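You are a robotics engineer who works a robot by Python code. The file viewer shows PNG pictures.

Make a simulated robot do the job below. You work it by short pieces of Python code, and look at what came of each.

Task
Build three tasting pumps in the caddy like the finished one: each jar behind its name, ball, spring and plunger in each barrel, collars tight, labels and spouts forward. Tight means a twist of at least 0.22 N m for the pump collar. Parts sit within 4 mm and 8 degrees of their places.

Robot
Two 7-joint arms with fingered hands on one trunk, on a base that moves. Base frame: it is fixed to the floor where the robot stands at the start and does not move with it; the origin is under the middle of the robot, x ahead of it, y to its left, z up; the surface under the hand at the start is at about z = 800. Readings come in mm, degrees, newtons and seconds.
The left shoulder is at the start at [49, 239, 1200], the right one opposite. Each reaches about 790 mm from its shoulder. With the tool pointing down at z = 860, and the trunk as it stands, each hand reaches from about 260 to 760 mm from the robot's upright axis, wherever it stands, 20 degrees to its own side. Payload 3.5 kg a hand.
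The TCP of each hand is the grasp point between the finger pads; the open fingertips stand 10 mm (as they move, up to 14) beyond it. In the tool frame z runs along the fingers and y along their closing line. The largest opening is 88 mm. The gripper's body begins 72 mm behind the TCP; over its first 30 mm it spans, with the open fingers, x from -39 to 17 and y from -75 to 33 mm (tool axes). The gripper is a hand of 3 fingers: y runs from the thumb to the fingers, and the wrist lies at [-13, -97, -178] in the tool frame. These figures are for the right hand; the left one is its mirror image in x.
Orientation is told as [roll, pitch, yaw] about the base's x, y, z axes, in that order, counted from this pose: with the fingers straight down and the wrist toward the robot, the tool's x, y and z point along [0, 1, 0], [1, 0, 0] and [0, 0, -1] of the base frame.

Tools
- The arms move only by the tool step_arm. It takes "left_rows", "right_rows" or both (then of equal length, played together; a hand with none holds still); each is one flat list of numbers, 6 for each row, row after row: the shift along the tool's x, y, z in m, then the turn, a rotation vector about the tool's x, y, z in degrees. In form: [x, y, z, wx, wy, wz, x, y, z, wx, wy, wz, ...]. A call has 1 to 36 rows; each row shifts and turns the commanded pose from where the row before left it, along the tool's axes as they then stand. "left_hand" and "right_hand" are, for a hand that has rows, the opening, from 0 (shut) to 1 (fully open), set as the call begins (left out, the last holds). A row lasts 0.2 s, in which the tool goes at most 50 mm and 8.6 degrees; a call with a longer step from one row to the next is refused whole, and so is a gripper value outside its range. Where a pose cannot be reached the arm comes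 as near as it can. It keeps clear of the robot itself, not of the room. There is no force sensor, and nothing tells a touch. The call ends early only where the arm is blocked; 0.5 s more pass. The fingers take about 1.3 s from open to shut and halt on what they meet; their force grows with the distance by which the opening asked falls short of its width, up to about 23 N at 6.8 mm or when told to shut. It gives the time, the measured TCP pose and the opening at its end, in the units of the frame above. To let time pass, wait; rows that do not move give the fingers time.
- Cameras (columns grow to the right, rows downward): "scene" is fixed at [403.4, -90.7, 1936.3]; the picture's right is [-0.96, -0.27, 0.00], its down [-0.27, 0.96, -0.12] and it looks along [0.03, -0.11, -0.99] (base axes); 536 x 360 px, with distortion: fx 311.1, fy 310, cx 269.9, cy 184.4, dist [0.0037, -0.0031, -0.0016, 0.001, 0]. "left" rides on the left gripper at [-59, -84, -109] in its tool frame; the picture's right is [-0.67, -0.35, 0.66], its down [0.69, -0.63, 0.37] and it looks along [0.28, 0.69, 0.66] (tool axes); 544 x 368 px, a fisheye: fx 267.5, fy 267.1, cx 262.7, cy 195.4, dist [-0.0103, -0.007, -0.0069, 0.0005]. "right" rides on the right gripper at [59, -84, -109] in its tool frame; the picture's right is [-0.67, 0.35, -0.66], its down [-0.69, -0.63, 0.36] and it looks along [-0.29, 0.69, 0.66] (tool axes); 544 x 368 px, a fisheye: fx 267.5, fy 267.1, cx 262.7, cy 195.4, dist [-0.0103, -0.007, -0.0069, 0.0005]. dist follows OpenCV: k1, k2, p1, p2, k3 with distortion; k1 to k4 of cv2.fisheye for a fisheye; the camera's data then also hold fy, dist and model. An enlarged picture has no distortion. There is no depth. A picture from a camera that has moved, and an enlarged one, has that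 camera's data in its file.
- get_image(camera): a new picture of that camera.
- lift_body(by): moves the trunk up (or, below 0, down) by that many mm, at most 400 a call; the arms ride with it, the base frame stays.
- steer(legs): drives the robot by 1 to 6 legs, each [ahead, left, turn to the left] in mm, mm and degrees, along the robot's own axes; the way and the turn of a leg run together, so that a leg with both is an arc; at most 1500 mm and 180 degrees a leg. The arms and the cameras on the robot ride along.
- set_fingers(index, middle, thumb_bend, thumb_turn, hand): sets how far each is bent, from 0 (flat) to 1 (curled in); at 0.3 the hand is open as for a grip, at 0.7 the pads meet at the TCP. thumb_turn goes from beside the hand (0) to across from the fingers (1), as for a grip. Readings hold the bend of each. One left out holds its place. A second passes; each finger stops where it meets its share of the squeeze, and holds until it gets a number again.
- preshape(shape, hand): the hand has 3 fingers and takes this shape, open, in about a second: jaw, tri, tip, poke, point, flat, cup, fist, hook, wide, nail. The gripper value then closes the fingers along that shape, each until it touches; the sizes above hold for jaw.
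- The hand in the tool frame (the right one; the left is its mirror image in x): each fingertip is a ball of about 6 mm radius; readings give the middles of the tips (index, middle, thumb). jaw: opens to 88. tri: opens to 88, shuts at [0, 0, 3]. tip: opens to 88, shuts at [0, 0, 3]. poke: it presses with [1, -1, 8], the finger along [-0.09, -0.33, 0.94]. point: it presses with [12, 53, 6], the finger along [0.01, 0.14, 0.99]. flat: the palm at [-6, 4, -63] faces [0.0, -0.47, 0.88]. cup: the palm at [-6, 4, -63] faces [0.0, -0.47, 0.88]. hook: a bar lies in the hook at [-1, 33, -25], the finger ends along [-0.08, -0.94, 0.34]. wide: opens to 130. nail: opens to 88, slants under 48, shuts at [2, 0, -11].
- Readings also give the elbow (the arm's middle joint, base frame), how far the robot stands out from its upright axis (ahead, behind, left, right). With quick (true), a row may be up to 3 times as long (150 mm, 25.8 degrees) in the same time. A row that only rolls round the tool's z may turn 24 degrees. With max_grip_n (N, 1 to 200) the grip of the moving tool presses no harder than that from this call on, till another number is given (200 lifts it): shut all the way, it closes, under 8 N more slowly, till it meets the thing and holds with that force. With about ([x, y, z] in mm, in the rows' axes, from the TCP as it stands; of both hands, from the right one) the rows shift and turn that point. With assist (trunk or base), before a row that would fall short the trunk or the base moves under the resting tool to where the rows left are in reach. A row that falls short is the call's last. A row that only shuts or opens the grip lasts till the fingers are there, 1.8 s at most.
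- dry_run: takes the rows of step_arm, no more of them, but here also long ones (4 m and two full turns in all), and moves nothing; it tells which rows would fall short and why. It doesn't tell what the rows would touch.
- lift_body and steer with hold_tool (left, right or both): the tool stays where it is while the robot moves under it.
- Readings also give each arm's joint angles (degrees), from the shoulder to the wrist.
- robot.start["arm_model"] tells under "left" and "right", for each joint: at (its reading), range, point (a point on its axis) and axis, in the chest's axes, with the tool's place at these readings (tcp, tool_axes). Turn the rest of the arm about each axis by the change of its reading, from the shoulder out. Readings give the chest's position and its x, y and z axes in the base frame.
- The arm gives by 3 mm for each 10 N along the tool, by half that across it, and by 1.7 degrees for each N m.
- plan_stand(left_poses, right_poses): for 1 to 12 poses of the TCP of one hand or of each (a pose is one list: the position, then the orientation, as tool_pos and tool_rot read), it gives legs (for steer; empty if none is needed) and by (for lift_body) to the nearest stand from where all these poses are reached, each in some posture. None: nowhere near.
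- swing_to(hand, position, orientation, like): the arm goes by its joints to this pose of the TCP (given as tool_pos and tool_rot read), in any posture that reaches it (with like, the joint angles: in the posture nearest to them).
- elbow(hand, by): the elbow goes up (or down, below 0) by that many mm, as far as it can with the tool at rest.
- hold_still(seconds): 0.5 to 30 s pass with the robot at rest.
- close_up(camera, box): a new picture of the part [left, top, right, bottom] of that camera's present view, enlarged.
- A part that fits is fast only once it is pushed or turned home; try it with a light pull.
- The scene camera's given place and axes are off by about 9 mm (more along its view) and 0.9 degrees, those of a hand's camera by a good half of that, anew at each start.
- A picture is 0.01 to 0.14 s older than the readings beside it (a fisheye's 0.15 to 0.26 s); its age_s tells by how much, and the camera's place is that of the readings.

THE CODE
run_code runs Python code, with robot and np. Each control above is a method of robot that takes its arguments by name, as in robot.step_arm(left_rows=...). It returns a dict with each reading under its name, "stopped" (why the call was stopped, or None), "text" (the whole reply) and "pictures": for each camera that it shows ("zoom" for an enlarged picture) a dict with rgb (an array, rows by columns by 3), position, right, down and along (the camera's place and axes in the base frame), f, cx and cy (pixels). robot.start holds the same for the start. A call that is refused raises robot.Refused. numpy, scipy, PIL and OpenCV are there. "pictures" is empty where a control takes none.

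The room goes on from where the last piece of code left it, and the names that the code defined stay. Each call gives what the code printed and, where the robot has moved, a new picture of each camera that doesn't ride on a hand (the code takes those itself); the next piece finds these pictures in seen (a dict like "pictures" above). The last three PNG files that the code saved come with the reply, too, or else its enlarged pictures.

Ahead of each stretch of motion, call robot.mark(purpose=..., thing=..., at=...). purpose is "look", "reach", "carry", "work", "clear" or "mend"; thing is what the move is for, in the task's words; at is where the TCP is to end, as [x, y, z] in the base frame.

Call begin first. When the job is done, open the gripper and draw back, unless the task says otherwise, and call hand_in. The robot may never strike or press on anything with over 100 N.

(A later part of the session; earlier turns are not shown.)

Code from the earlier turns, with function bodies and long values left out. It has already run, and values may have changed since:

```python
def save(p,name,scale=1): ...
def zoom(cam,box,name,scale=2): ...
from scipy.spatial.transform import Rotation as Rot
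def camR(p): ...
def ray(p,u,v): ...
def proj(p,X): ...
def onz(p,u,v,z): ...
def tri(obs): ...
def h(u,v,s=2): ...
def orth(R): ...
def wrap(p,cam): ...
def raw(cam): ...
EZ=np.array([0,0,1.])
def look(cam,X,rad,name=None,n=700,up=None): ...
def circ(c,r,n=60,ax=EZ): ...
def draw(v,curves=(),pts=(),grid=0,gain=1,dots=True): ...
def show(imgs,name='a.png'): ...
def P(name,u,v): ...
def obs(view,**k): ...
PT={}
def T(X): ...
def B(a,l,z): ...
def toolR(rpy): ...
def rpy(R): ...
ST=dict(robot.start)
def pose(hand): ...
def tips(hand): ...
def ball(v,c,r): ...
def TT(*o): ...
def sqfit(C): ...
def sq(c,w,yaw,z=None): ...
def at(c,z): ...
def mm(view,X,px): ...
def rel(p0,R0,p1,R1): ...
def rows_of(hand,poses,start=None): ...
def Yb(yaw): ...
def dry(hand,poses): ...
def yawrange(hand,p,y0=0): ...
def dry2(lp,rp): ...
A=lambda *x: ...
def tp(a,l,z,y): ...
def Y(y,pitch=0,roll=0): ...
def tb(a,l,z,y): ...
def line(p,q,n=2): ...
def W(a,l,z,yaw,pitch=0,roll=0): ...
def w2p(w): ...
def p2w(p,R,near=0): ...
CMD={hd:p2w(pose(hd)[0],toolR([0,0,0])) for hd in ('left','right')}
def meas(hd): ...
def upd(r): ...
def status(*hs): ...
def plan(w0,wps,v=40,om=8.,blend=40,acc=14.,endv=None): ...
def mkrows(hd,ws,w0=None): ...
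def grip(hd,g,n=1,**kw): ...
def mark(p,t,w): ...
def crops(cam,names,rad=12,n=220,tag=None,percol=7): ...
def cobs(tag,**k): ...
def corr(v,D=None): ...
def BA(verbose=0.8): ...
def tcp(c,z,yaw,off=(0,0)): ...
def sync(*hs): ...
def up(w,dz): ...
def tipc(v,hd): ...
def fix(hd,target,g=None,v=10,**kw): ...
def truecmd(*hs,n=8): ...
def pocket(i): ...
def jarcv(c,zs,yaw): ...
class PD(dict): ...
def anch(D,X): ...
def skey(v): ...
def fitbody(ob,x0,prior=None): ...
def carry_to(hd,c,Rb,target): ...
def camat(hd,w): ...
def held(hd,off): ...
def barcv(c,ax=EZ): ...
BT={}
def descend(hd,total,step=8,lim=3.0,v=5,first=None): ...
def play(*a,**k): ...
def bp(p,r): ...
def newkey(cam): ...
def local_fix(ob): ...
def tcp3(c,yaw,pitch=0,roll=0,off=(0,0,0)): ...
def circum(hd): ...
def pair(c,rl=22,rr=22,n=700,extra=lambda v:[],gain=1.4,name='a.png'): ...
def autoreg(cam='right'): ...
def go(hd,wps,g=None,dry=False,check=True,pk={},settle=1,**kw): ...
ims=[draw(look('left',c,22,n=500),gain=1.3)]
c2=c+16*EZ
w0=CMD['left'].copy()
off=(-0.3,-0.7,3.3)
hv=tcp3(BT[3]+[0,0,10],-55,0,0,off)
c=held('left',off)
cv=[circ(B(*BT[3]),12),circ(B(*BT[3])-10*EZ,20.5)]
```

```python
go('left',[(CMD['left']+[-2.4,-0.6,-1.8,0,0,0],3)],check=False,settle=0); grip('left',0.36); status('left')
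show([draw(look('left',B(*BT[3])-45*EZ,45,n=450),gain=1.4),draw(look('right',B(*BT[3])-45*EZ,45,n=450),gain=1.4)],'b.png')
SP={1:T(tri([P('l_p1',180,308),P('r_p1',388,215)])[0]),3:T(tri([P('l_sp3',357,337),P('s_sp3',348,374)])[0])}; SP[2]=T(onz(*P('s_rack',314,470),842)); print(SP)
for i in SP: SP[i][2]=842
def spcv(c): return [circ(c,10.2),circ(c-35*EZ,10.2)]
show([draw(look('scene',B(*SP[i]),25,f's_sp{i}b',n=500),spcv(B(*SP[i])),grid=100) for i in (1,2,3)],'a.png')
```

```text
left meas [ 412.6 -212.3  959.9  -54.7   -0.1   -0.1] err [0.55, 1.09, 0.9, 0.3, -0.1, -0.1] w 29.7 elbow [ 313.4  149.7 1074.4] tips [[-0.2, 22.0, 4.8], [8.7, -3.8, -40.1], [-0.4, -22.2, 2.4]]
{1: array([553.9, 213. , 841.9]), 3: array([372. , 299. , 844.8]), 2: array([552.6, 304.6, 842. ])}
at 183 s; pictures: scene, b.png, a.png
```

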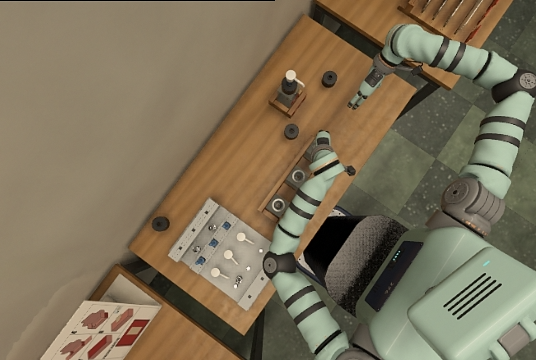

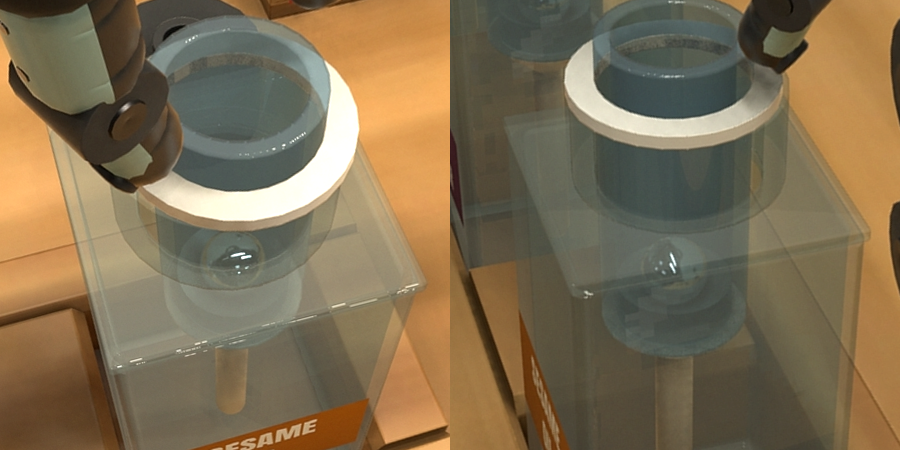

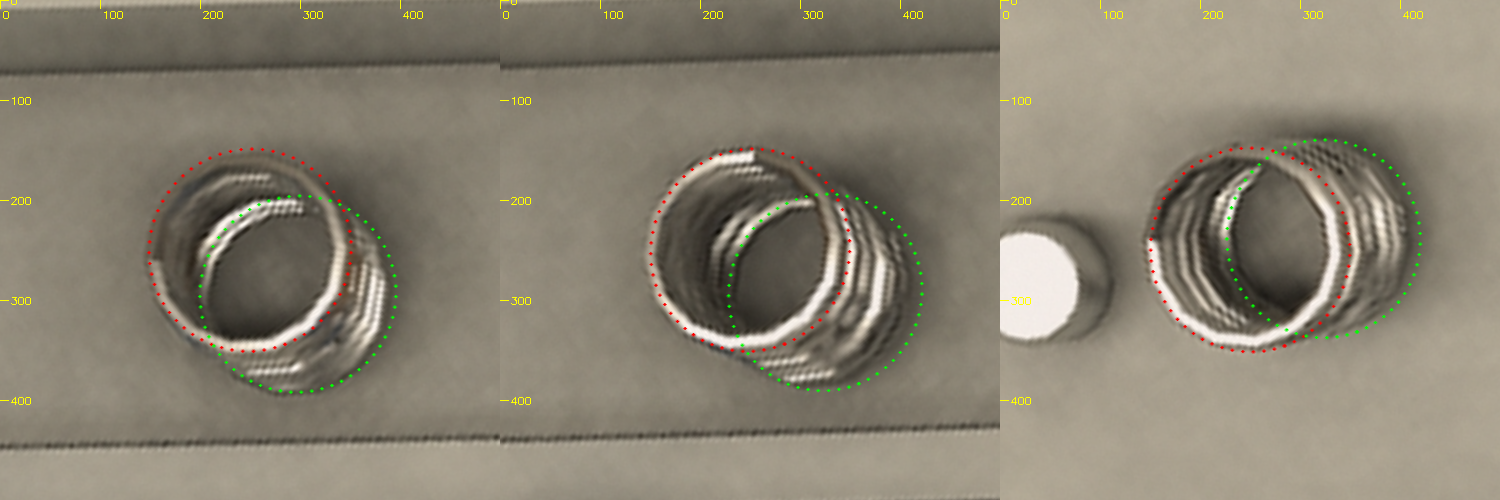

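```python
SP={1:np.array([553.7,213.1,842]),2:np.array([552.8,305.2,842]),3:np.array([372.2,299.5,842])}
def tipmid(hd='left'): t=np.array(ST[hd+'_fingertips']); return (t[0]+t[2])/2
w0=CMD['left'].copy(); g=tcp3(SP[1]+[-0.7,0,-6],-85,0,0,(-0.3,0,3.3))
mark('reach','spring',g)
go('left',[(up(w0,24),25),W(500,20,985,-72),up(g,85),(g,13)],pk=dict(blend=[12,50,25])); status('left')
c=B(*SP[1]); pair(c-8*EZ,30,30,extra=lambda v:spcv(c)+tipc(v,'left')[::2])
```

```text
dry 21 rows (every 1): every row is in reach
left meas [554.5 212.3 839.3 -85.    0.1  -0.3] err [1.2, -0.87, 0.0, 0.0, 0.1, -0.3] w 30.4 elbow [ 274.5  368.5 1043.3] tips [[-0.2, 22.0, 4.8], [8.7, -3.8, -40.1], [-0.3, -22.7, 2.8]]
right:t186.9 shift [-0.4, 0.9, 0.7, 0.0, 0.1, -0.1] maxres 0.3
at 187 s; pictures: scene, a.png
```

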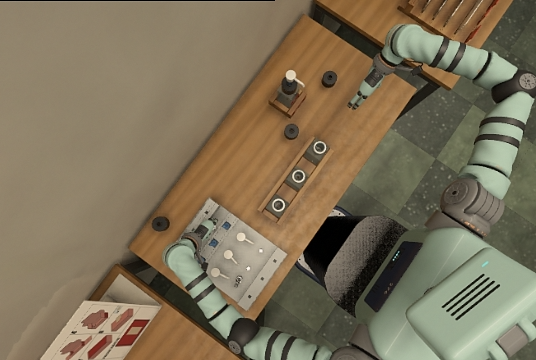

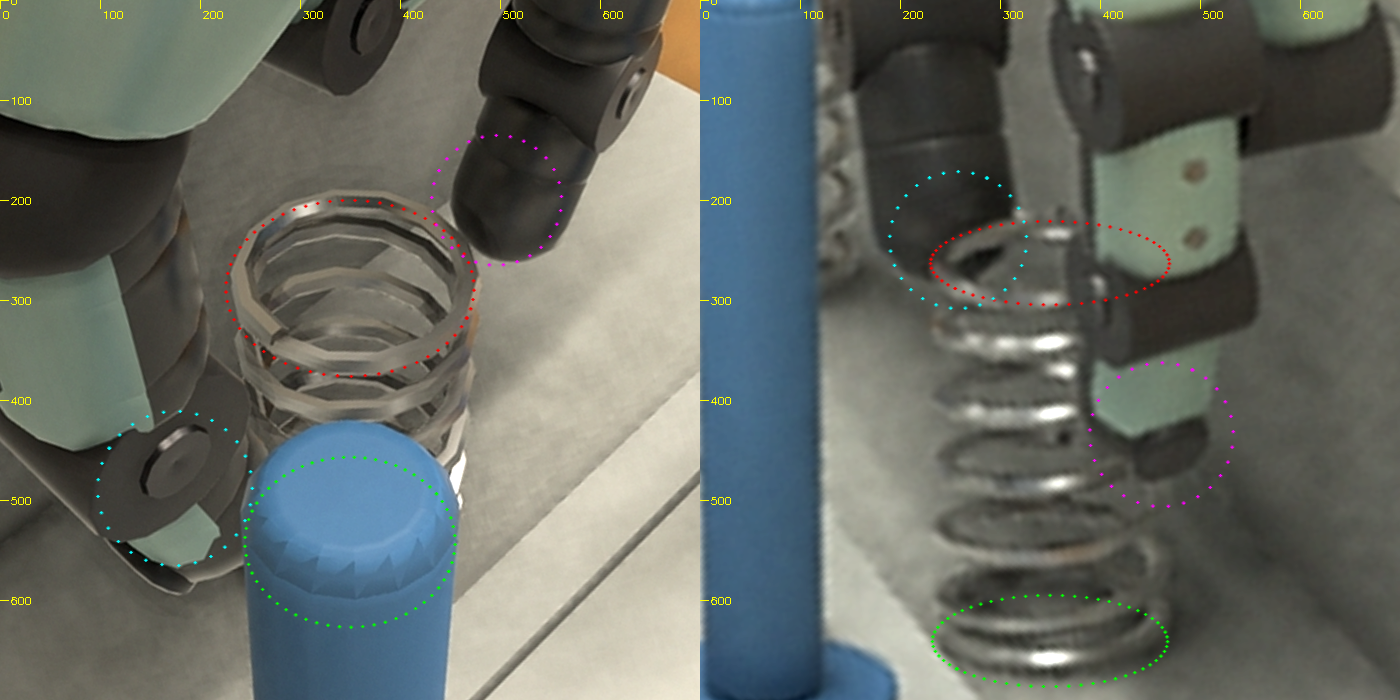

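```python
grip('left',0,max_grip_n=3.5); status('left')
go('left',[(up(CMD['left'],14),7)],check=False); status('left')
c=B(*SP[1])+14*EZ; pair(c-12*EZ,32,32,n=600,extra=lambda v:spcv(c))
```

```text
left meas [554.3 211.9 839.3 -85.    0.2  -0.2] err [1.02, -1.25, 0.0, 0.0, 0.2, -0.2] w 13.9 elbow [ 274.8  366.2 1045.6] tips [[0.1, 11.8, 3.7], [6.8, -1.8, -44.8], [0.4, -16.5, 2.3]]
left meas [555.1 212.4 853.9 -85.    0.2  -0.2] err [1.8, -0.75, 0.6, 0.0, 0.2, -0.2] w 13.5 elbow [ 274.6  369.3 1049.3] tips [[-1.5, 12.5, 3.5], [6.8, -1.8, -44.8], [0.2, -16.7, 3.0]]
right:t189.7 shift [-0.4, 0.8, 0.7, 0.0, 0.1, -0.1] maxres 0.3
at 190 s; pictures: scene, a.png
```

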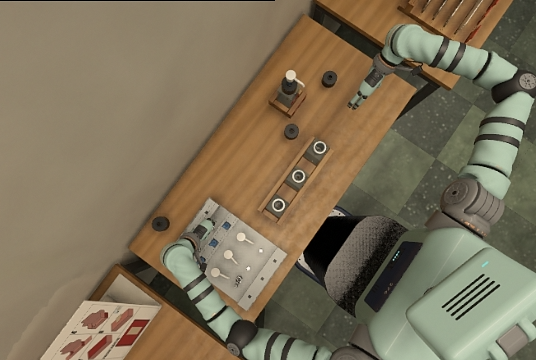

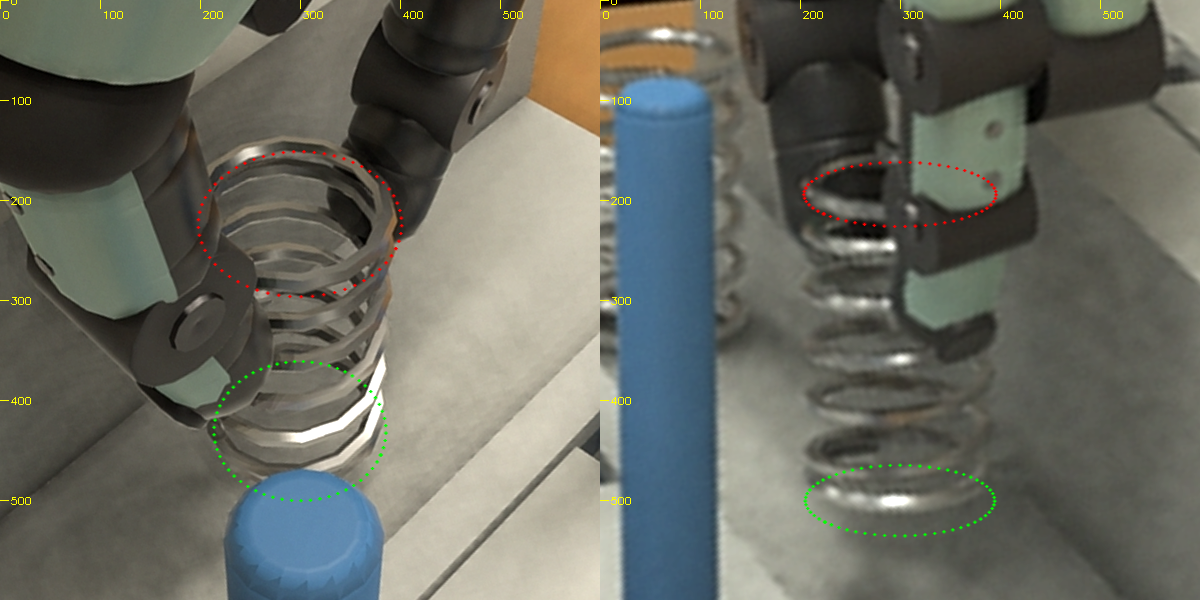

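```python
w0=CMD['left'].copy(); off=(-0.6,-2,-2.5); hv=tcp3(BT[3]+[0,0,41],-70,0,0,off); print(hv)
mark('carry','spring',hv)
r=go('left',[up(w0,70),W(500,80,1008,-80),up(hv,20),(hv,9)],pk=dict(blend=[25,50,16],v=36,acc=9)); status('left')
c=held('left',off); cv=[circ(B(*BT[3]),12),circ(B(*BT[3])-10*EZ,20.5)]
pair(c-28*EZ,38,38,n=800,extra=lambda v:[],gain=1.3)
```

```text
[ 415. -214.  986.  -70.    0.    0.]
dry 21 rows (every 1): every row is in reach
left meas [ 416.1 -213.2  986.   -70.2   -0.1    0.2] err [1.1, 0.83, 0.0, -0.2, -0.1, 0.2] w 10.3 elbow [ 326.8  158.1 1104.3] tips [[0.3, 12.4, 4.6], [6.2, -3.0, -44.9], [0.4, -16.0, 3.3]]
right:t194.2 shift [0.3, 0.8, 0.8, 0.0, 0.0, -0.1] maxres 0.2
at 194 s; pictures: scene, a.png
```

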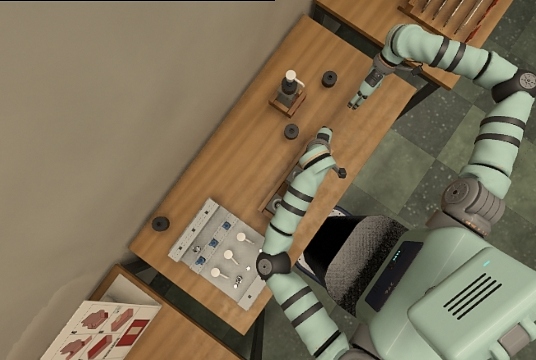

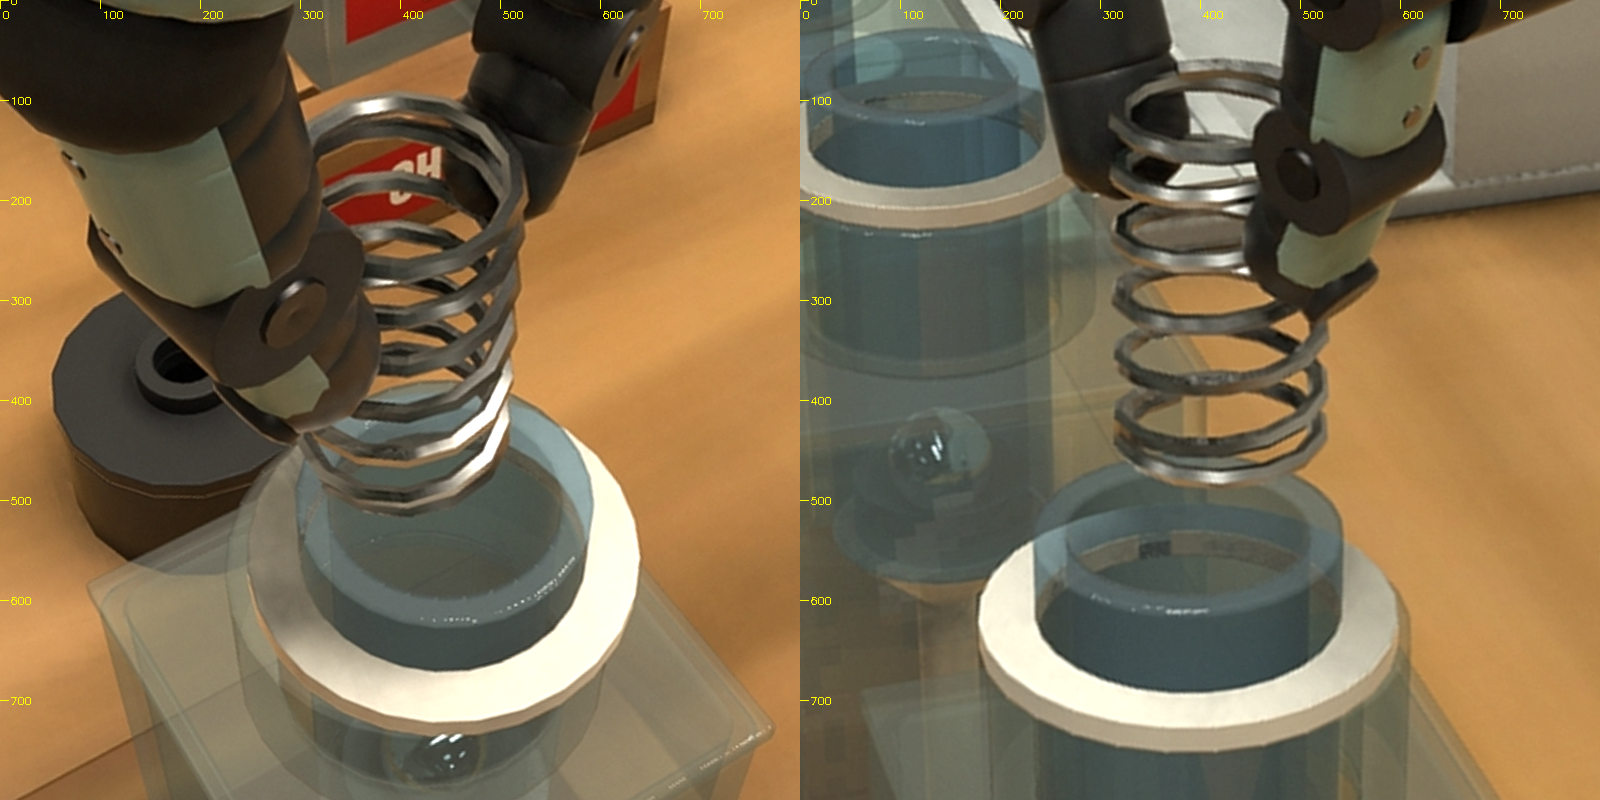

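```python
def align(hd,tgt,tl,tr,ob,c,ztop,tilt=1.0,views=('lb','rb')):
    "register both views on the target point, fit the held part's axis, return the hand pose that puts its top at ztop over the target"
    local_fix([(views[0],B(*tgt),*tl)]); local_fix([(views[1],B(*tgt),*tr)])
    x,f=fitbody([(v,(0,0,-d),u,w) for v,d,u,w in ob],np.r_[T(c),0,0,0],prior=[9,9,9,.001,9,9])
    dmax=max(o[1] for o in ob); print('foot',T(f((0,0,-dmax)))-np.array(tgt))
    Rb=Rot.from_euler('zyx',x[3:]*tilt,degrees=True).as_matrix()
    return carry_to(hd,T(f((0,0,-dmax))),Rb,np.r_[tgt[:2],ztop-dmax]),x
w,x=align('left',BT[3],(444.5,502),(388.5,537),[('lb',0,408,188),('lb',34,406,428),('rb',0,419,111),('rb',34,421,432)],c,947.5+34+3); print(w-CMD['left'])
go('left',[(w,4)],check=False,settle=2); status('left')
pair(B(*BT[3])+8*EZ,25,25,n=600,gain=1.3)
```

```text
left:t194.2 shift [-2.4, 2.1, -0.1, -0.1, -0.1, 0.0] maxres 0.2
right:t194.2 shift [1.0, 0.1, -0.0, -0.0, 0.1, 0.0] maxres 0.1
fit [ 417.  -210.   990.8    0.    -1.    -0.3] res [-0.1 -0.5 -0.2 -0.  -0.4  0.1 -0.   0.4]
foot [3.8 2.2 9.3]
[-3.3 -2.3 -6.3 -0.   0.6 -0.9]
left meas [ 411.  -217.7  979.3  -70.2    0.4   -0.7] err [-0.72, -1.42, -0.4, -0.19, -0.21, 0.19] w 9.9 elbow [ 325.4  154.7 1106. ] tips [[0.3, 12.4, 4.6], [6.2, -3.0, -44.9], [0.4, -16.0, 3.3]]
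right:t195.0 shift [0.0, 1.0, 0.6, 0.0, 0.0, -0.0] maxres 0.3
at 195 s; pictures: scene, a.png
```

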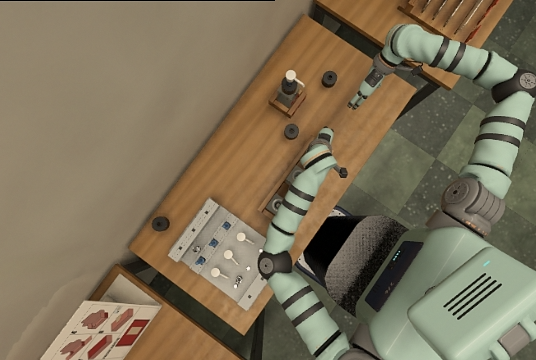

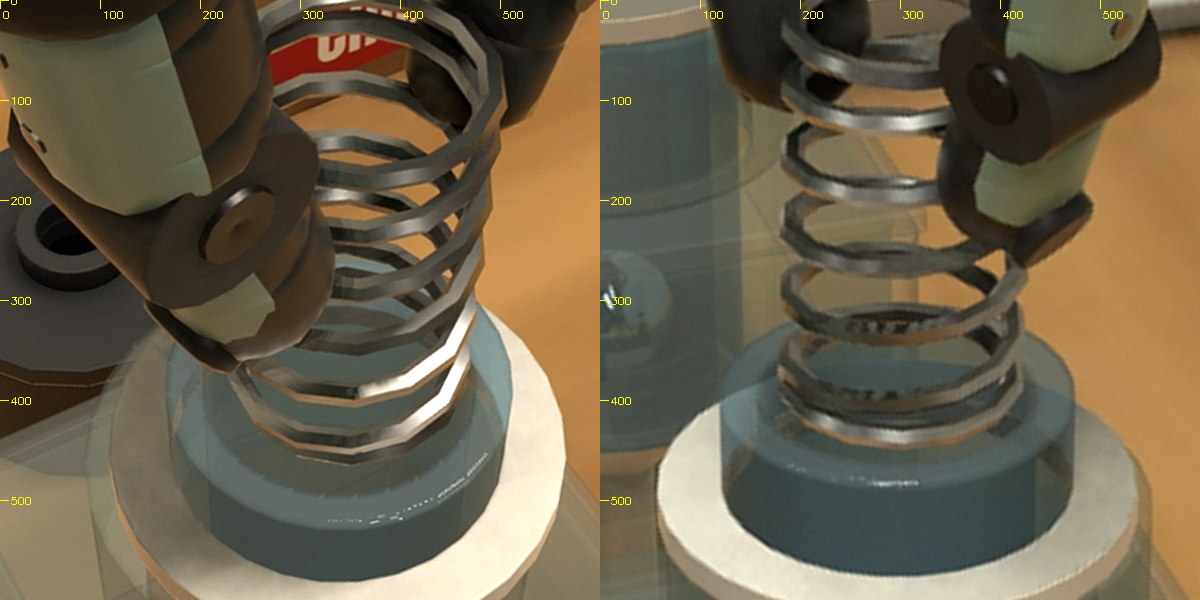

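```python
w0=CMD['left'].copy(); mark('carry','spring',up(w0,-19))
go('left',[(w0+[0.1,1.1,-1.5,0,0,0],3),(w0+[0.1,1.1,-19,0,0,0],6)],check=False,pk=dict(blend=1),settle=0); status('left')
im=[draw(look('right',B(*BT[3])-5*EZ,35,n=450),gain=1.3)]
grip('left',0.36); status('left')
show(im+[draw(look('left',B(*BT[3])-40*EZ,45,n=450),gain=1.5),draw(look('right',B(*BT[3])-40*EZ,45,n=450),gain=1.5)],'b.png')
```

```text
left meas [ 411.8 -215.9  961.   -70.2    0.4   -0.7] err [0.01, -0.73, 0.3, -0.19, -0.21, 0.19] w 9.9 elbow [ 321.5  155.4 1090.4] tips [[0.3, 12.4, 4.6], [6.2, -3.0, -44.9], [0.4, -16.0, 3.3]]
left meas [ 411.9 -215.8  961.2  -70.2    0.4   -0.7] err [0.16, -0.56, 0.5, -0.19, -0.21, 0.19] w 30.5 elbow [ 321.5  155.4 1090.4] tips [[-0.6, 23.1, 4.6], [7.4, -3.8, -40.8], [0.0, -23.1, 2.6]]
at 198 s; pictures: scene, b.png
```

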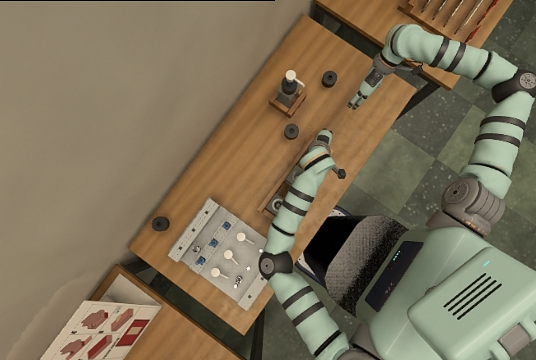

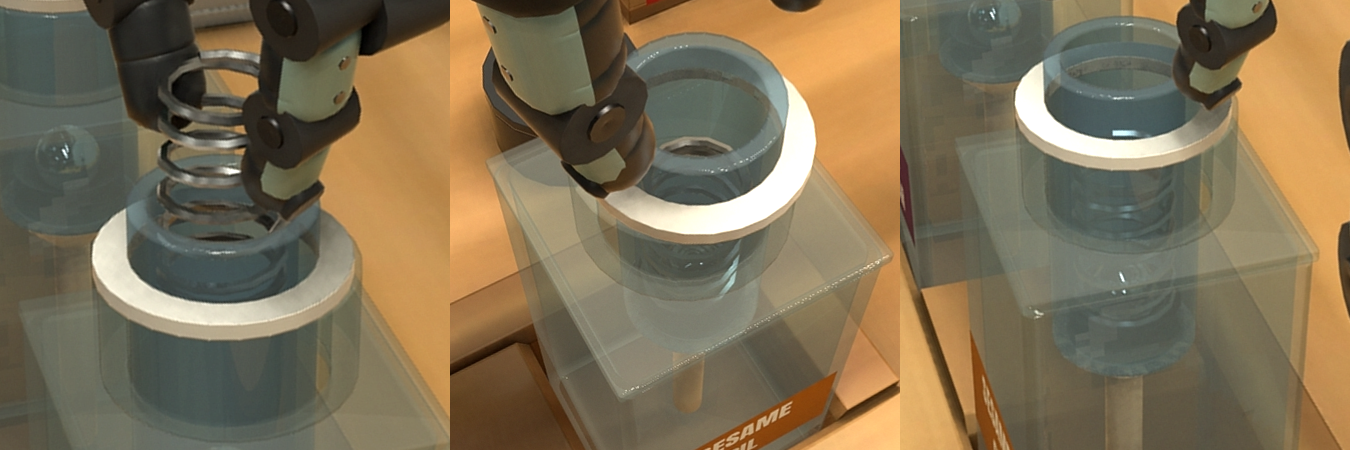

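```python
w0=CMD['left'].copy(); g=tcp3(SP[2]+[-0.5,0,-6],-90,0,0,(-0.3,0,3.3))
mark('reach','spring',g)
go('left',[(up(w0,24),25),W(500,60,985,-78),up(g,85),(g,13)],pk=dict(blend=[12,50,25])); status('left')
c=B(*SP[2]); pair(c-8*EZ,30,30,n=600,extra=lambda v:spcv(c)+tipc(v,'left')[::2])
show([draw(look('scene',B(*BT[3])-15*EZ,28,n=500),gain=1.5),draw(look('right',B(*BT[3])-40*EZ,32,n=500),gain=1.8)],'b.png')
```

```text
dry 23 rows (every 1): every row is in reach
left meas [554.  305.9 838.4 -89.9  -0.1  -0.1] err [1.38, 0.7, -0.9, 0.1, -0.1, -0.1] w 30.1 elbow [ 283.5  380.7 1068.4] tips [[0.3, 22.1, 4.0], [6.9, -4.5, -40.7], [0.0, -23.1, 2.6]]
right:t202.4 shift [-0.1, 0.8, 0.7, 0.0, 0.1, -0.1] maxres 0.3
at 202 s; pictures: scene, a.png, b.png
```

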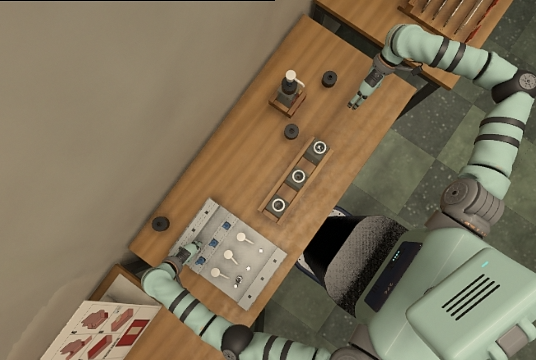

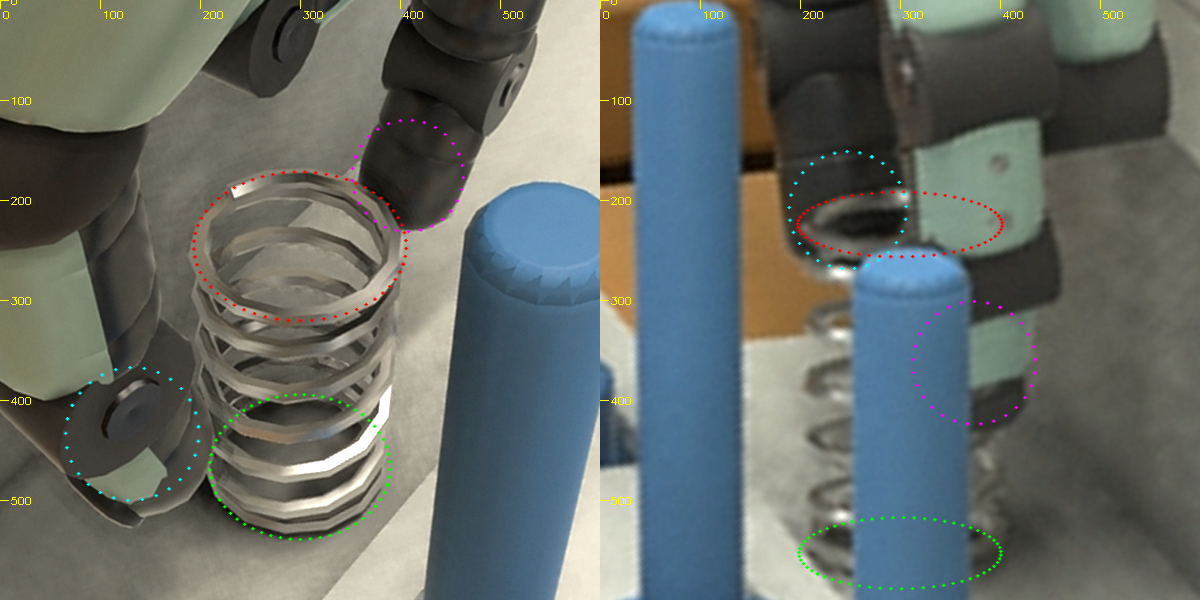

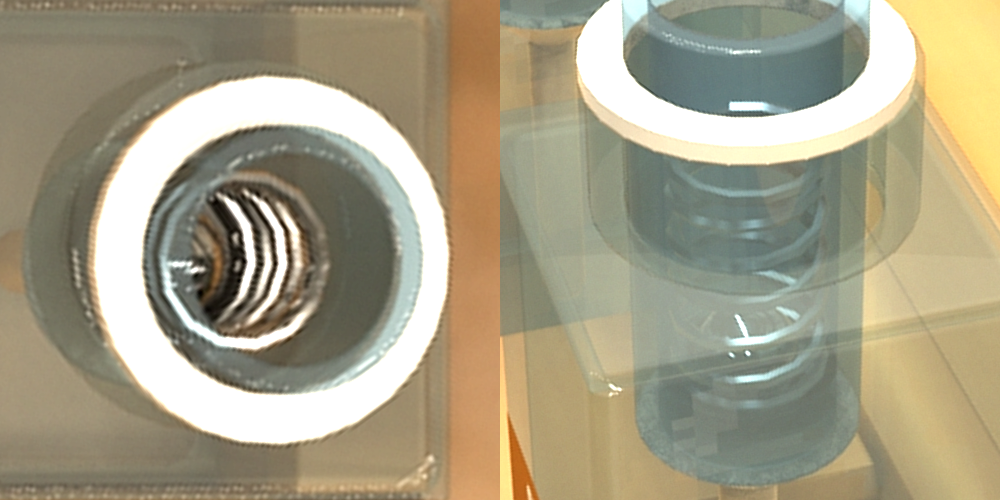

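```python
grip('left',0,max_grip_n=3.5); status('left')
t=np.array(ST['left_fingertips']); sep=t[0,1]-t[2,1]; print('sep',sep)
if 25<sep<33:
    w0=CMD['left'].copy(); off=(-0.3,tipmid()[1],-3); hv=tcp3(BT[2]+[-1.5,-1,39],-70,0,0,off); print(hv)
    mark('carry','spring',hv)
    r=go('left',[(up(w0,25),10),up(w0,85),W(500,150,1008,-80),up(hv,20),(hv,9)],pk=dict(blend=[5,30,50,16],v=36,acc=9),settle=2); status('left')
    c=held('left',off); pair(c-28*EZ,36,36,n=750,gain=1.3)
```

```text
left meas [554.1 305.8 838.5 -89.9   0.   -0.1] err [1.51, 0.64, -0.8, 0.1, 0.0, -0.1] w 15.1 elbow [ 283.5  380.7 1068.4] tips [[-0.1, 14.3, 3.1], [7.3, -3.2, -41.8], [-0.4, -14.9, 3.3]]
sep 29.200000000000003
[412.6 -96.9 983.5 -70.    0.    0. ]
dry 22 rows (every 1): every row is in reach
left meas [414.2 -96.7 983.4 -70.    0.    0.2] err [1.55, 0.21, -0.1, 0.0, 0.0, 0.2] w 12.9 elbow [ 332.   270.9 1089.3] tips [[0.3, 14.0, 4.0], [6.5, -2.8, -44.9], [-0.1, -14.2, 2.9]]
right:t208.0 shift [-0.0, 0.4, 0.8, 0.0, 0.1, -0.1] maxres 0.2
at 208 s; pictures: scene, a.png
```

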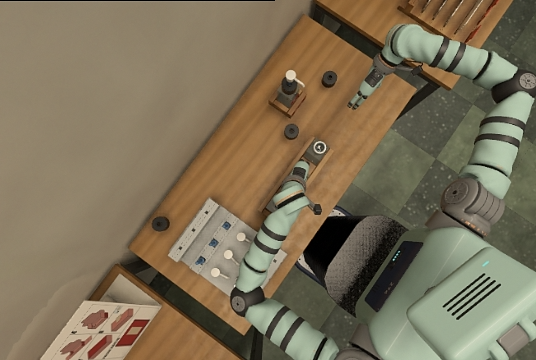

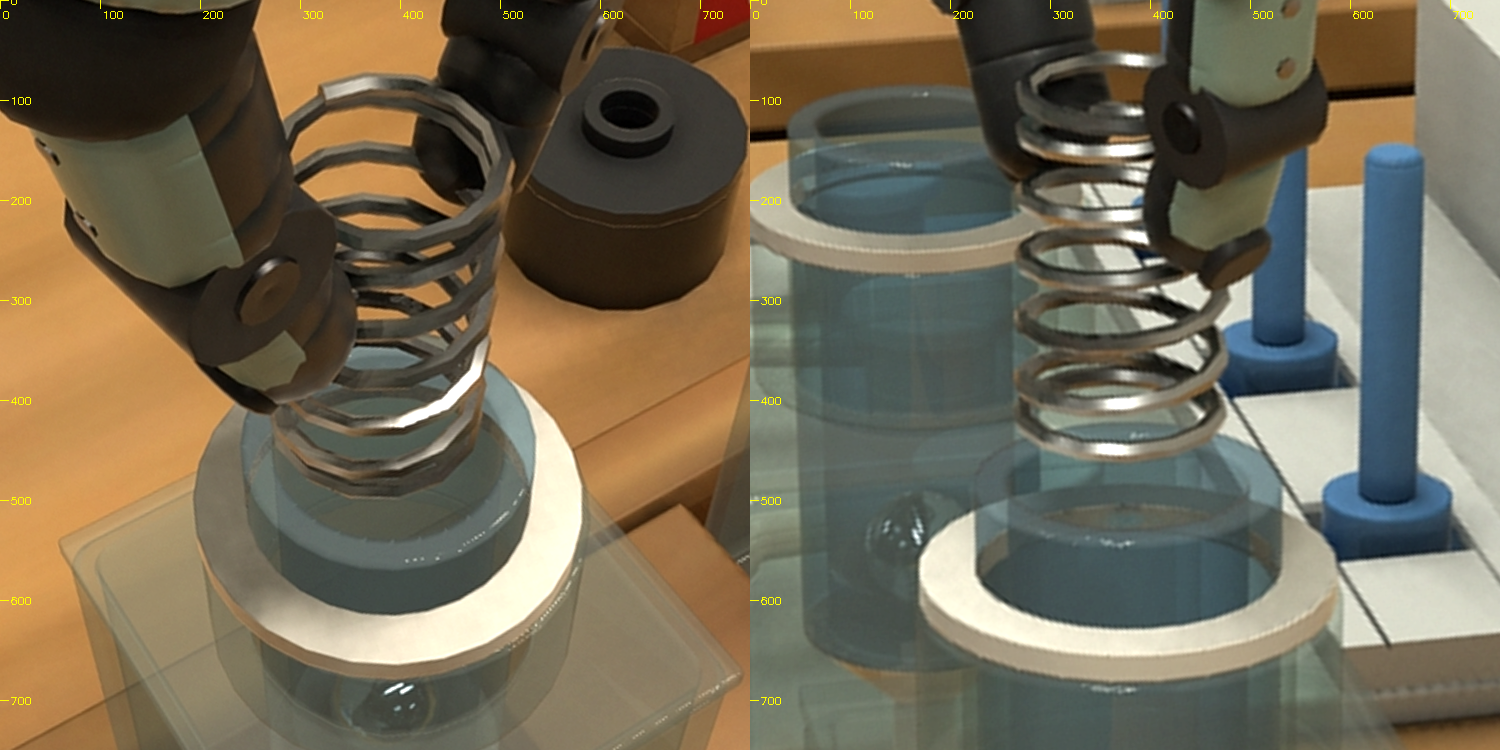

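```python
w,x=align('left',BT[2],(388.5,450),(378,485),[('lb',0,397,162),('lb',34,377.5,412),('rb',0,373,92),('rb',34,370,415)],c,947.5+34+2); print(w-CMD['left'])
e=w.copy(); e[2]=960.3
mark('carry','spring',e)
go('left',[(w,3),(e,6)],check=False,pk=dict(blend=1),settle=0); status('left')
im=[draw(look('right',B(*BT[2])-5*EZ,35,n=450),gain=1.3)]
show(im+[draw(look('left',B(*BT[2])-5*EZ,35,n=450),gain=1.3)],'b.png')
```

```text
left:t208.0 shift [-0.9, 1.5, -0.3, -0.1, -0.0, 0.0] maxres 0.1
right:t208.0 shift [0.2, -0.2, -0.1, 0.0, 0.0, 0.0] maxres 0.0
fit [413.2 -96.2 988.1  -0.   -0.7   2.9] res [ 0.1 -0.1  0.   0.4 -0.1 -0.3  0.3  0.2]
foot [-0.2  1.2  6.6]
[ 0.5  0.2 -4.5  0.1 -2.5 -1.6]
left meas [414.2 -97.8 960.9 -70.   -2.3  -1.6] err [1.1, -1.06, 0.6, -0.05, 0.17, -0.01] w 12.9 elbow [ 316.6  275.4 1065.3] tips [[0.3, 14.0, 4.0], [6.5, -2.8, -44.9], [-0.1, -14.2, 2.9]]
at 210 s; pictures: scene, b.png
```

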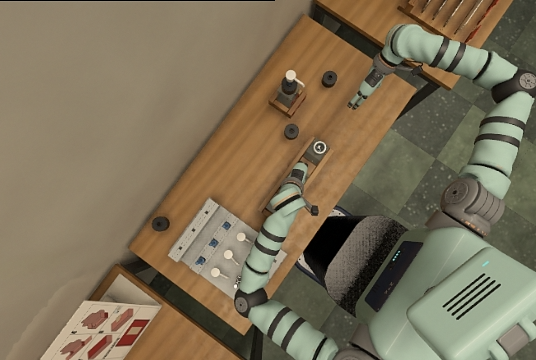

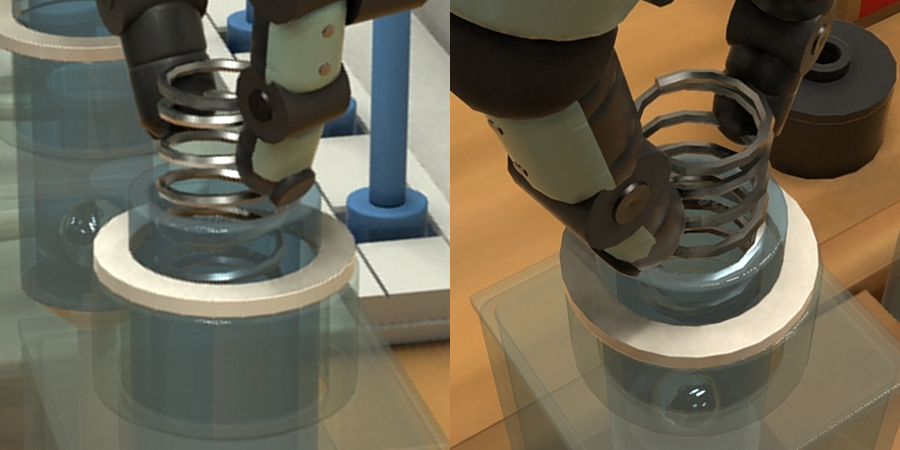

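```python
grip('left',0.36)
w0=CMD['left'].copy(); g=tcp3(SP[3]+[-0.8,0,-6],-75,0,0,(-0.3,0,3.3))
mark('reach','spring',g)
go('left',[(up(w0,24),25),W(390,130,985,-73),up(g,60),(g,13)],pk=dict(blend=[12,50,25])); status('left')
c=B(*SP[3]); pair(c-8*EZ,30,30,n=600,extra=lambda v:spcv(c)+tipc(v,'left')[::2])
show([draw(look('scene',B(*BT[2])-15*EZ,28,n=450),gain=1.5),draw(look('right',B(*BT[2])-40*EZ,32,n=450),gain=1.8)],'b.png')
```

```text
dry 18 rows (every 1): every row is in reach
left meas [372.4 300.6 837.3 -74.8   0.2  -0.1] err [0.76, 1.01, -2.0, 0.2, 0.2, -0.1] w 31.9 elbow [  96.1  505.8 1065.7] tips [[0.0, 21.4, 3.5], [7.1, -2.7, -40.5], [-0.1, -22.5, 3.5]]
right:t215.4 shift [-0.3, -0.5, 0.2, 0.0, 0.0, -0.2] maxres 0.2
at 215 s; pictures: scene, a.png, b.png
```

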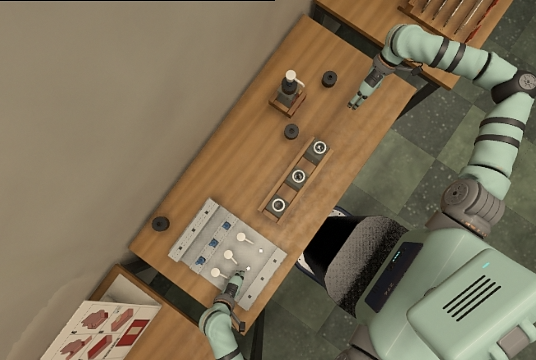

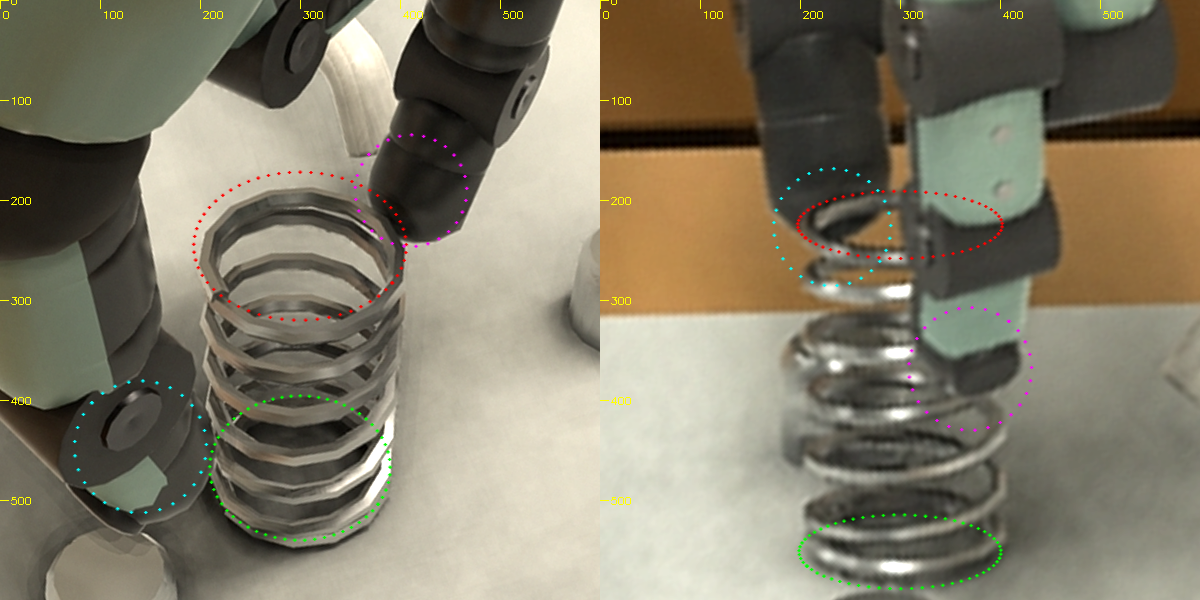

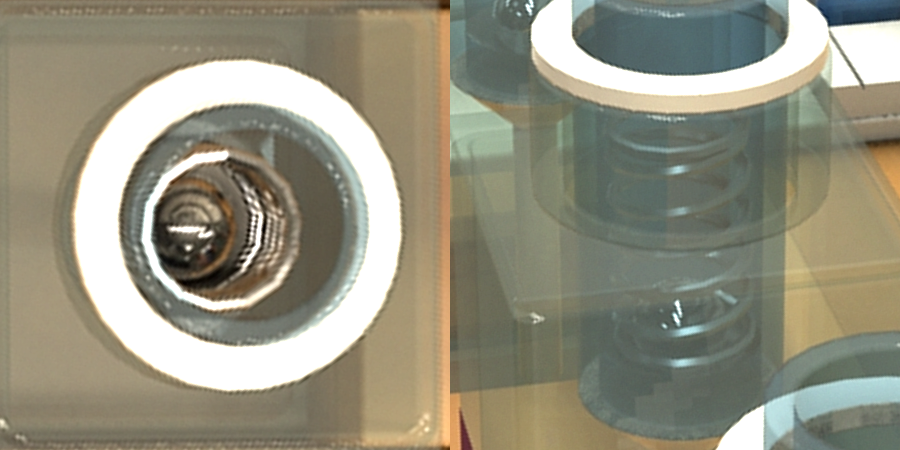

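```python
go('left',[(CMD['left']+[0.4,-0.5,-2.8,0,0,0],3)],check=False,settle=0)
grip('left',0,max_grip_n=3.5); status('left')
t=np.array(ST['left_fingertips']); sep=t[0,1]-t[2,1]; print('sep',sep)
if 25<sep<33:
    w0=CMD['left'].copy(); off=(-0.3,tipmid()[1],-3); hv=tcp3(BT[1]+[-0.5,-0.5,38],-70,0,0,off); print(hv)
    mark('carry','spring',hv)
    r=go('left',[(up(w0,20),10),up(w0,70),W(395,130,1003,-72),up(hv,18),(hv,9)],pk=dict(blend=[5,30,50,16],v=36,acc=9),settle=2); status('left')
    c=held('left',off); pair(c-28*EZ,36,36,n=750,gain=1.3)
```

```text
left meas [372.4 299.5 836.3 -74.8   0.3  -0.1] err [0.33, 0.43, -0.2, 0.2, 0.3, -0.1] w 15.4 elbow [  99.   503.4 1064.1] tips [[0.3, 15.0, 3.2], [7.1, -3.0, -43.5], [0.1, -12.9, 2.2]]
sep 27.9
[413.8  17.9 982.5 -70.    0.    0. ]
dry 18 rows (every 1): every row is in reach
left meas [415.6  17.  984.1 -70.2   0.1   0. ] err [1.82, -0.88, 1.6, -0.2, 0.1, 0.0] w 15.3 elbow [ 299.4  374.7 1089.7] tips [[0.3, 15.0, 3.2], [7.5, -3.4, -45.0], [0.1, -12.9, 2.2]]
right:t221.5 shift [-0.1, 0.7, 0.2, 0.0, 0.0, -0.1] maxres 0.2
at 222 s; pictures: scene, a.png
```

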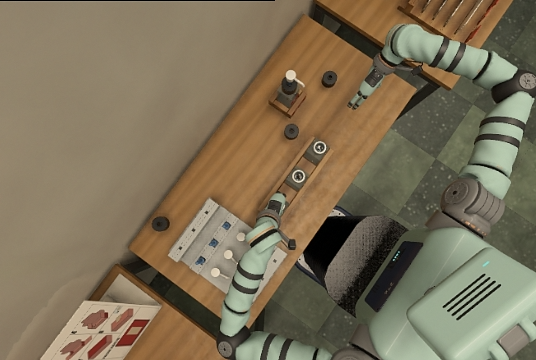

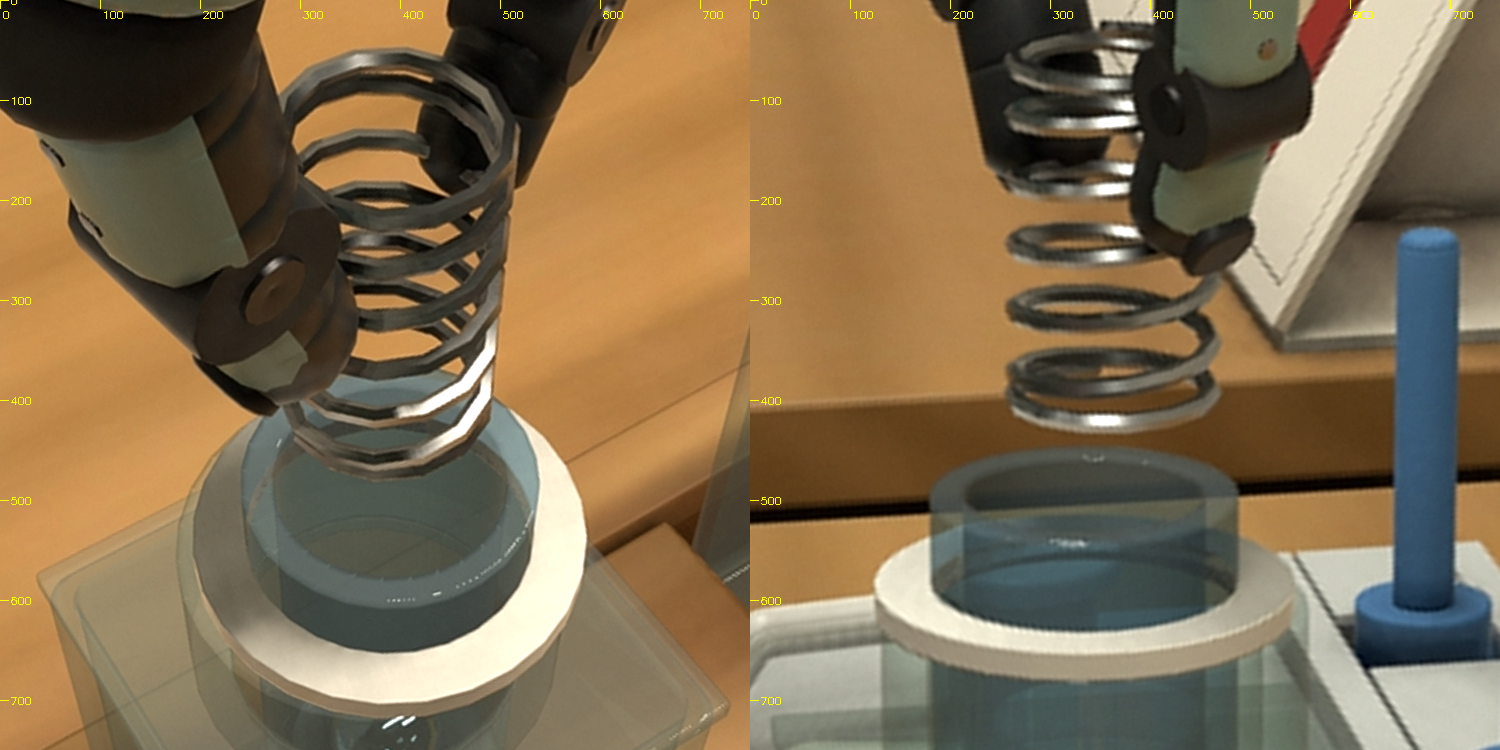

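```python
w,x=align('left',BT[1],(390,488),(334,497),[('lb',0,400,138),('lb',34,387.5,395),('rb',0,363,62),('rb',34,363,398)],c,947.5+34+2.5); print(w-CMD['left'])
e=w.copy(); e[2]=959.8
mark('carry','spring',e)
go('left',[(w,3)],check=False,settle=1); 
pair(B(*BT[1])+8*EZ,25,25,n=500,gain=1.3)
```

```text
left:t221.5 shift [-2.7, 0.9, 0.2, -0.0, -0.1, 0.0] maxres 0.2
right:t221.5 shift [1.0, 0.6, 0.1, -0.1, 0.1, 0.1] maxres 0.1
fit [416.8  14.7 991.7   0.   -0.5   1.6] res [ 0.1  0.1  0.1  0.3  0.1 -0.4  0.3  0.1]
foot [ 2.8 -1.7 10.2]
[-2.6  2.3 -7.8  0.  -1.3 -1. ]
right:t222.6 shift [-0.0, 0.7, 0.1, 0.1, 0.0, -0.1] maxres 0.2
at 223 s; pictures: scene, a.png
```

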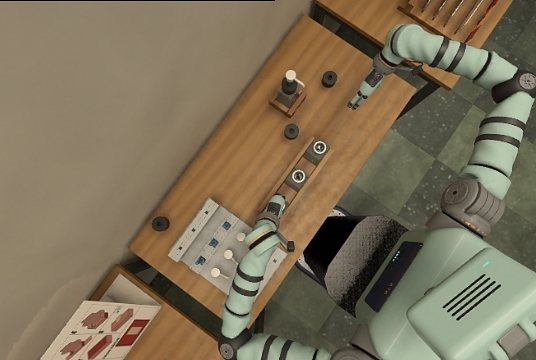

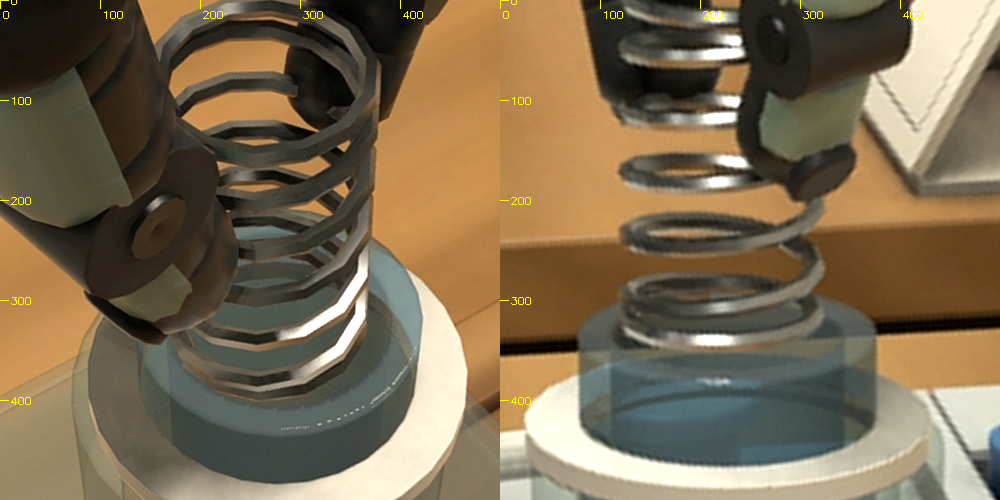

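```python
w=CMD['left']+[0.2,-1.3,-1,0,0,0]; e=w.copy(); e[2]=958.8
go('left',[(w,3),(e,6)],check=False,pk=dict(blend=1),settle=0); status('left')
im=[draw(look('right',B(*BT[1])-5*EZ,35,n=400),gain=1.3)]
grip('left',0.33)
im+=[draw(look('left',B(*BT[1])-30*EZ,45,n=400),gain=1.5)]; show(im,'b.png')
```

```text
left meas [412.3  18.6 959.  -70.1  -1.4  -1. ] err [0.84, -0.38, 0.2, -0.12, -0.08, -0.03] w 15.3 elbow [ 284.   378.5 1067.7] tips [[0.3, 15.0, 3.2], [7.5, -3.4, -45.0], [0.1, -12.9, 2.2]]
at 225 s; pictures: scene, b.png
```

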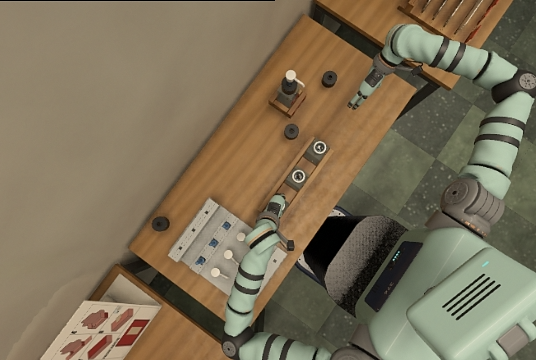

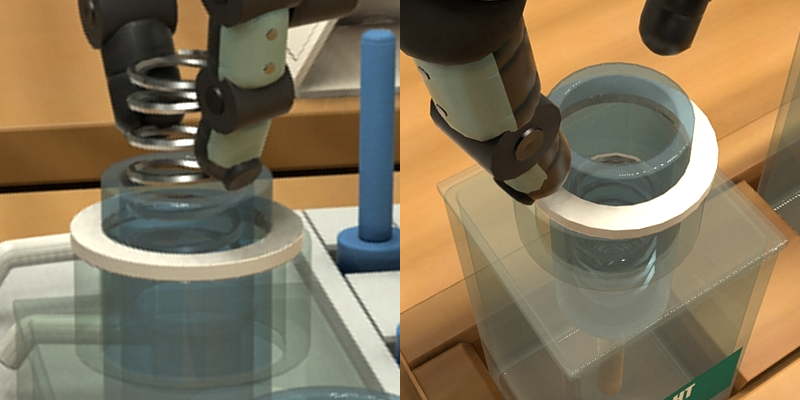

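```python
PL={i:T(PT[f'p{i}']) for i in (1,2,3)}; print(PL)
w0=CMD['left'].copy(); g=tcp3(PL[1]+[-0.7,0,-12],-80,0,0,(-0.2,0,3.3))
mark('reach','plunger',g)
go('left',[(up(w0,24),25),W(490,135,975,-77),up(g,50),(g,12)],g=0.25,pk=dict(blend=[12,40,20]),settle=2); status('left')
def plcv(c): return [circ(c,5),circ(c-62*EZ,11)]
c=B(*PL[1]); pair(c-10*EZ,26,26,n=600,extra=lambda v:plcv(c)+tipc(v,'left')[::2])
show([draw(look('scene',B(*BT[1])-15*EZ,28,n=450),gain=1.5),draw(look('right',B(*BT[1])-40*EZ,32,n=450),gain=1.8),draw(look('right',c-65*EZ,22,n=450),gain=1.5)],'b.png')
```

```text
{1: array([517.9, 178.1, 882.2]), 2: array([517.8, 253.3, 882.2]), 3: array([517.6, 327.7, 882.2])}
dry 13 rows (every 1): every row is in reach
left meas [519.  177.7 872.1 -80.   -0.1   0. ] err [1.61, -0.42, -1.39, 0.0, -0.1, 0.0] w 24.5 elbow [ 255.6  404.7 1049.5] tips [[-0.1, 17.7, 3.4], [7.2, -3.6, -39.6], [0.0, -18.3, 1.7]]
right:t227.6 shift [-0.2, 0.8, 0.4, 0.1, 0.1, -0.1] maxres 0.2
at 228 s; pictures: scene, a.png, b.png
```

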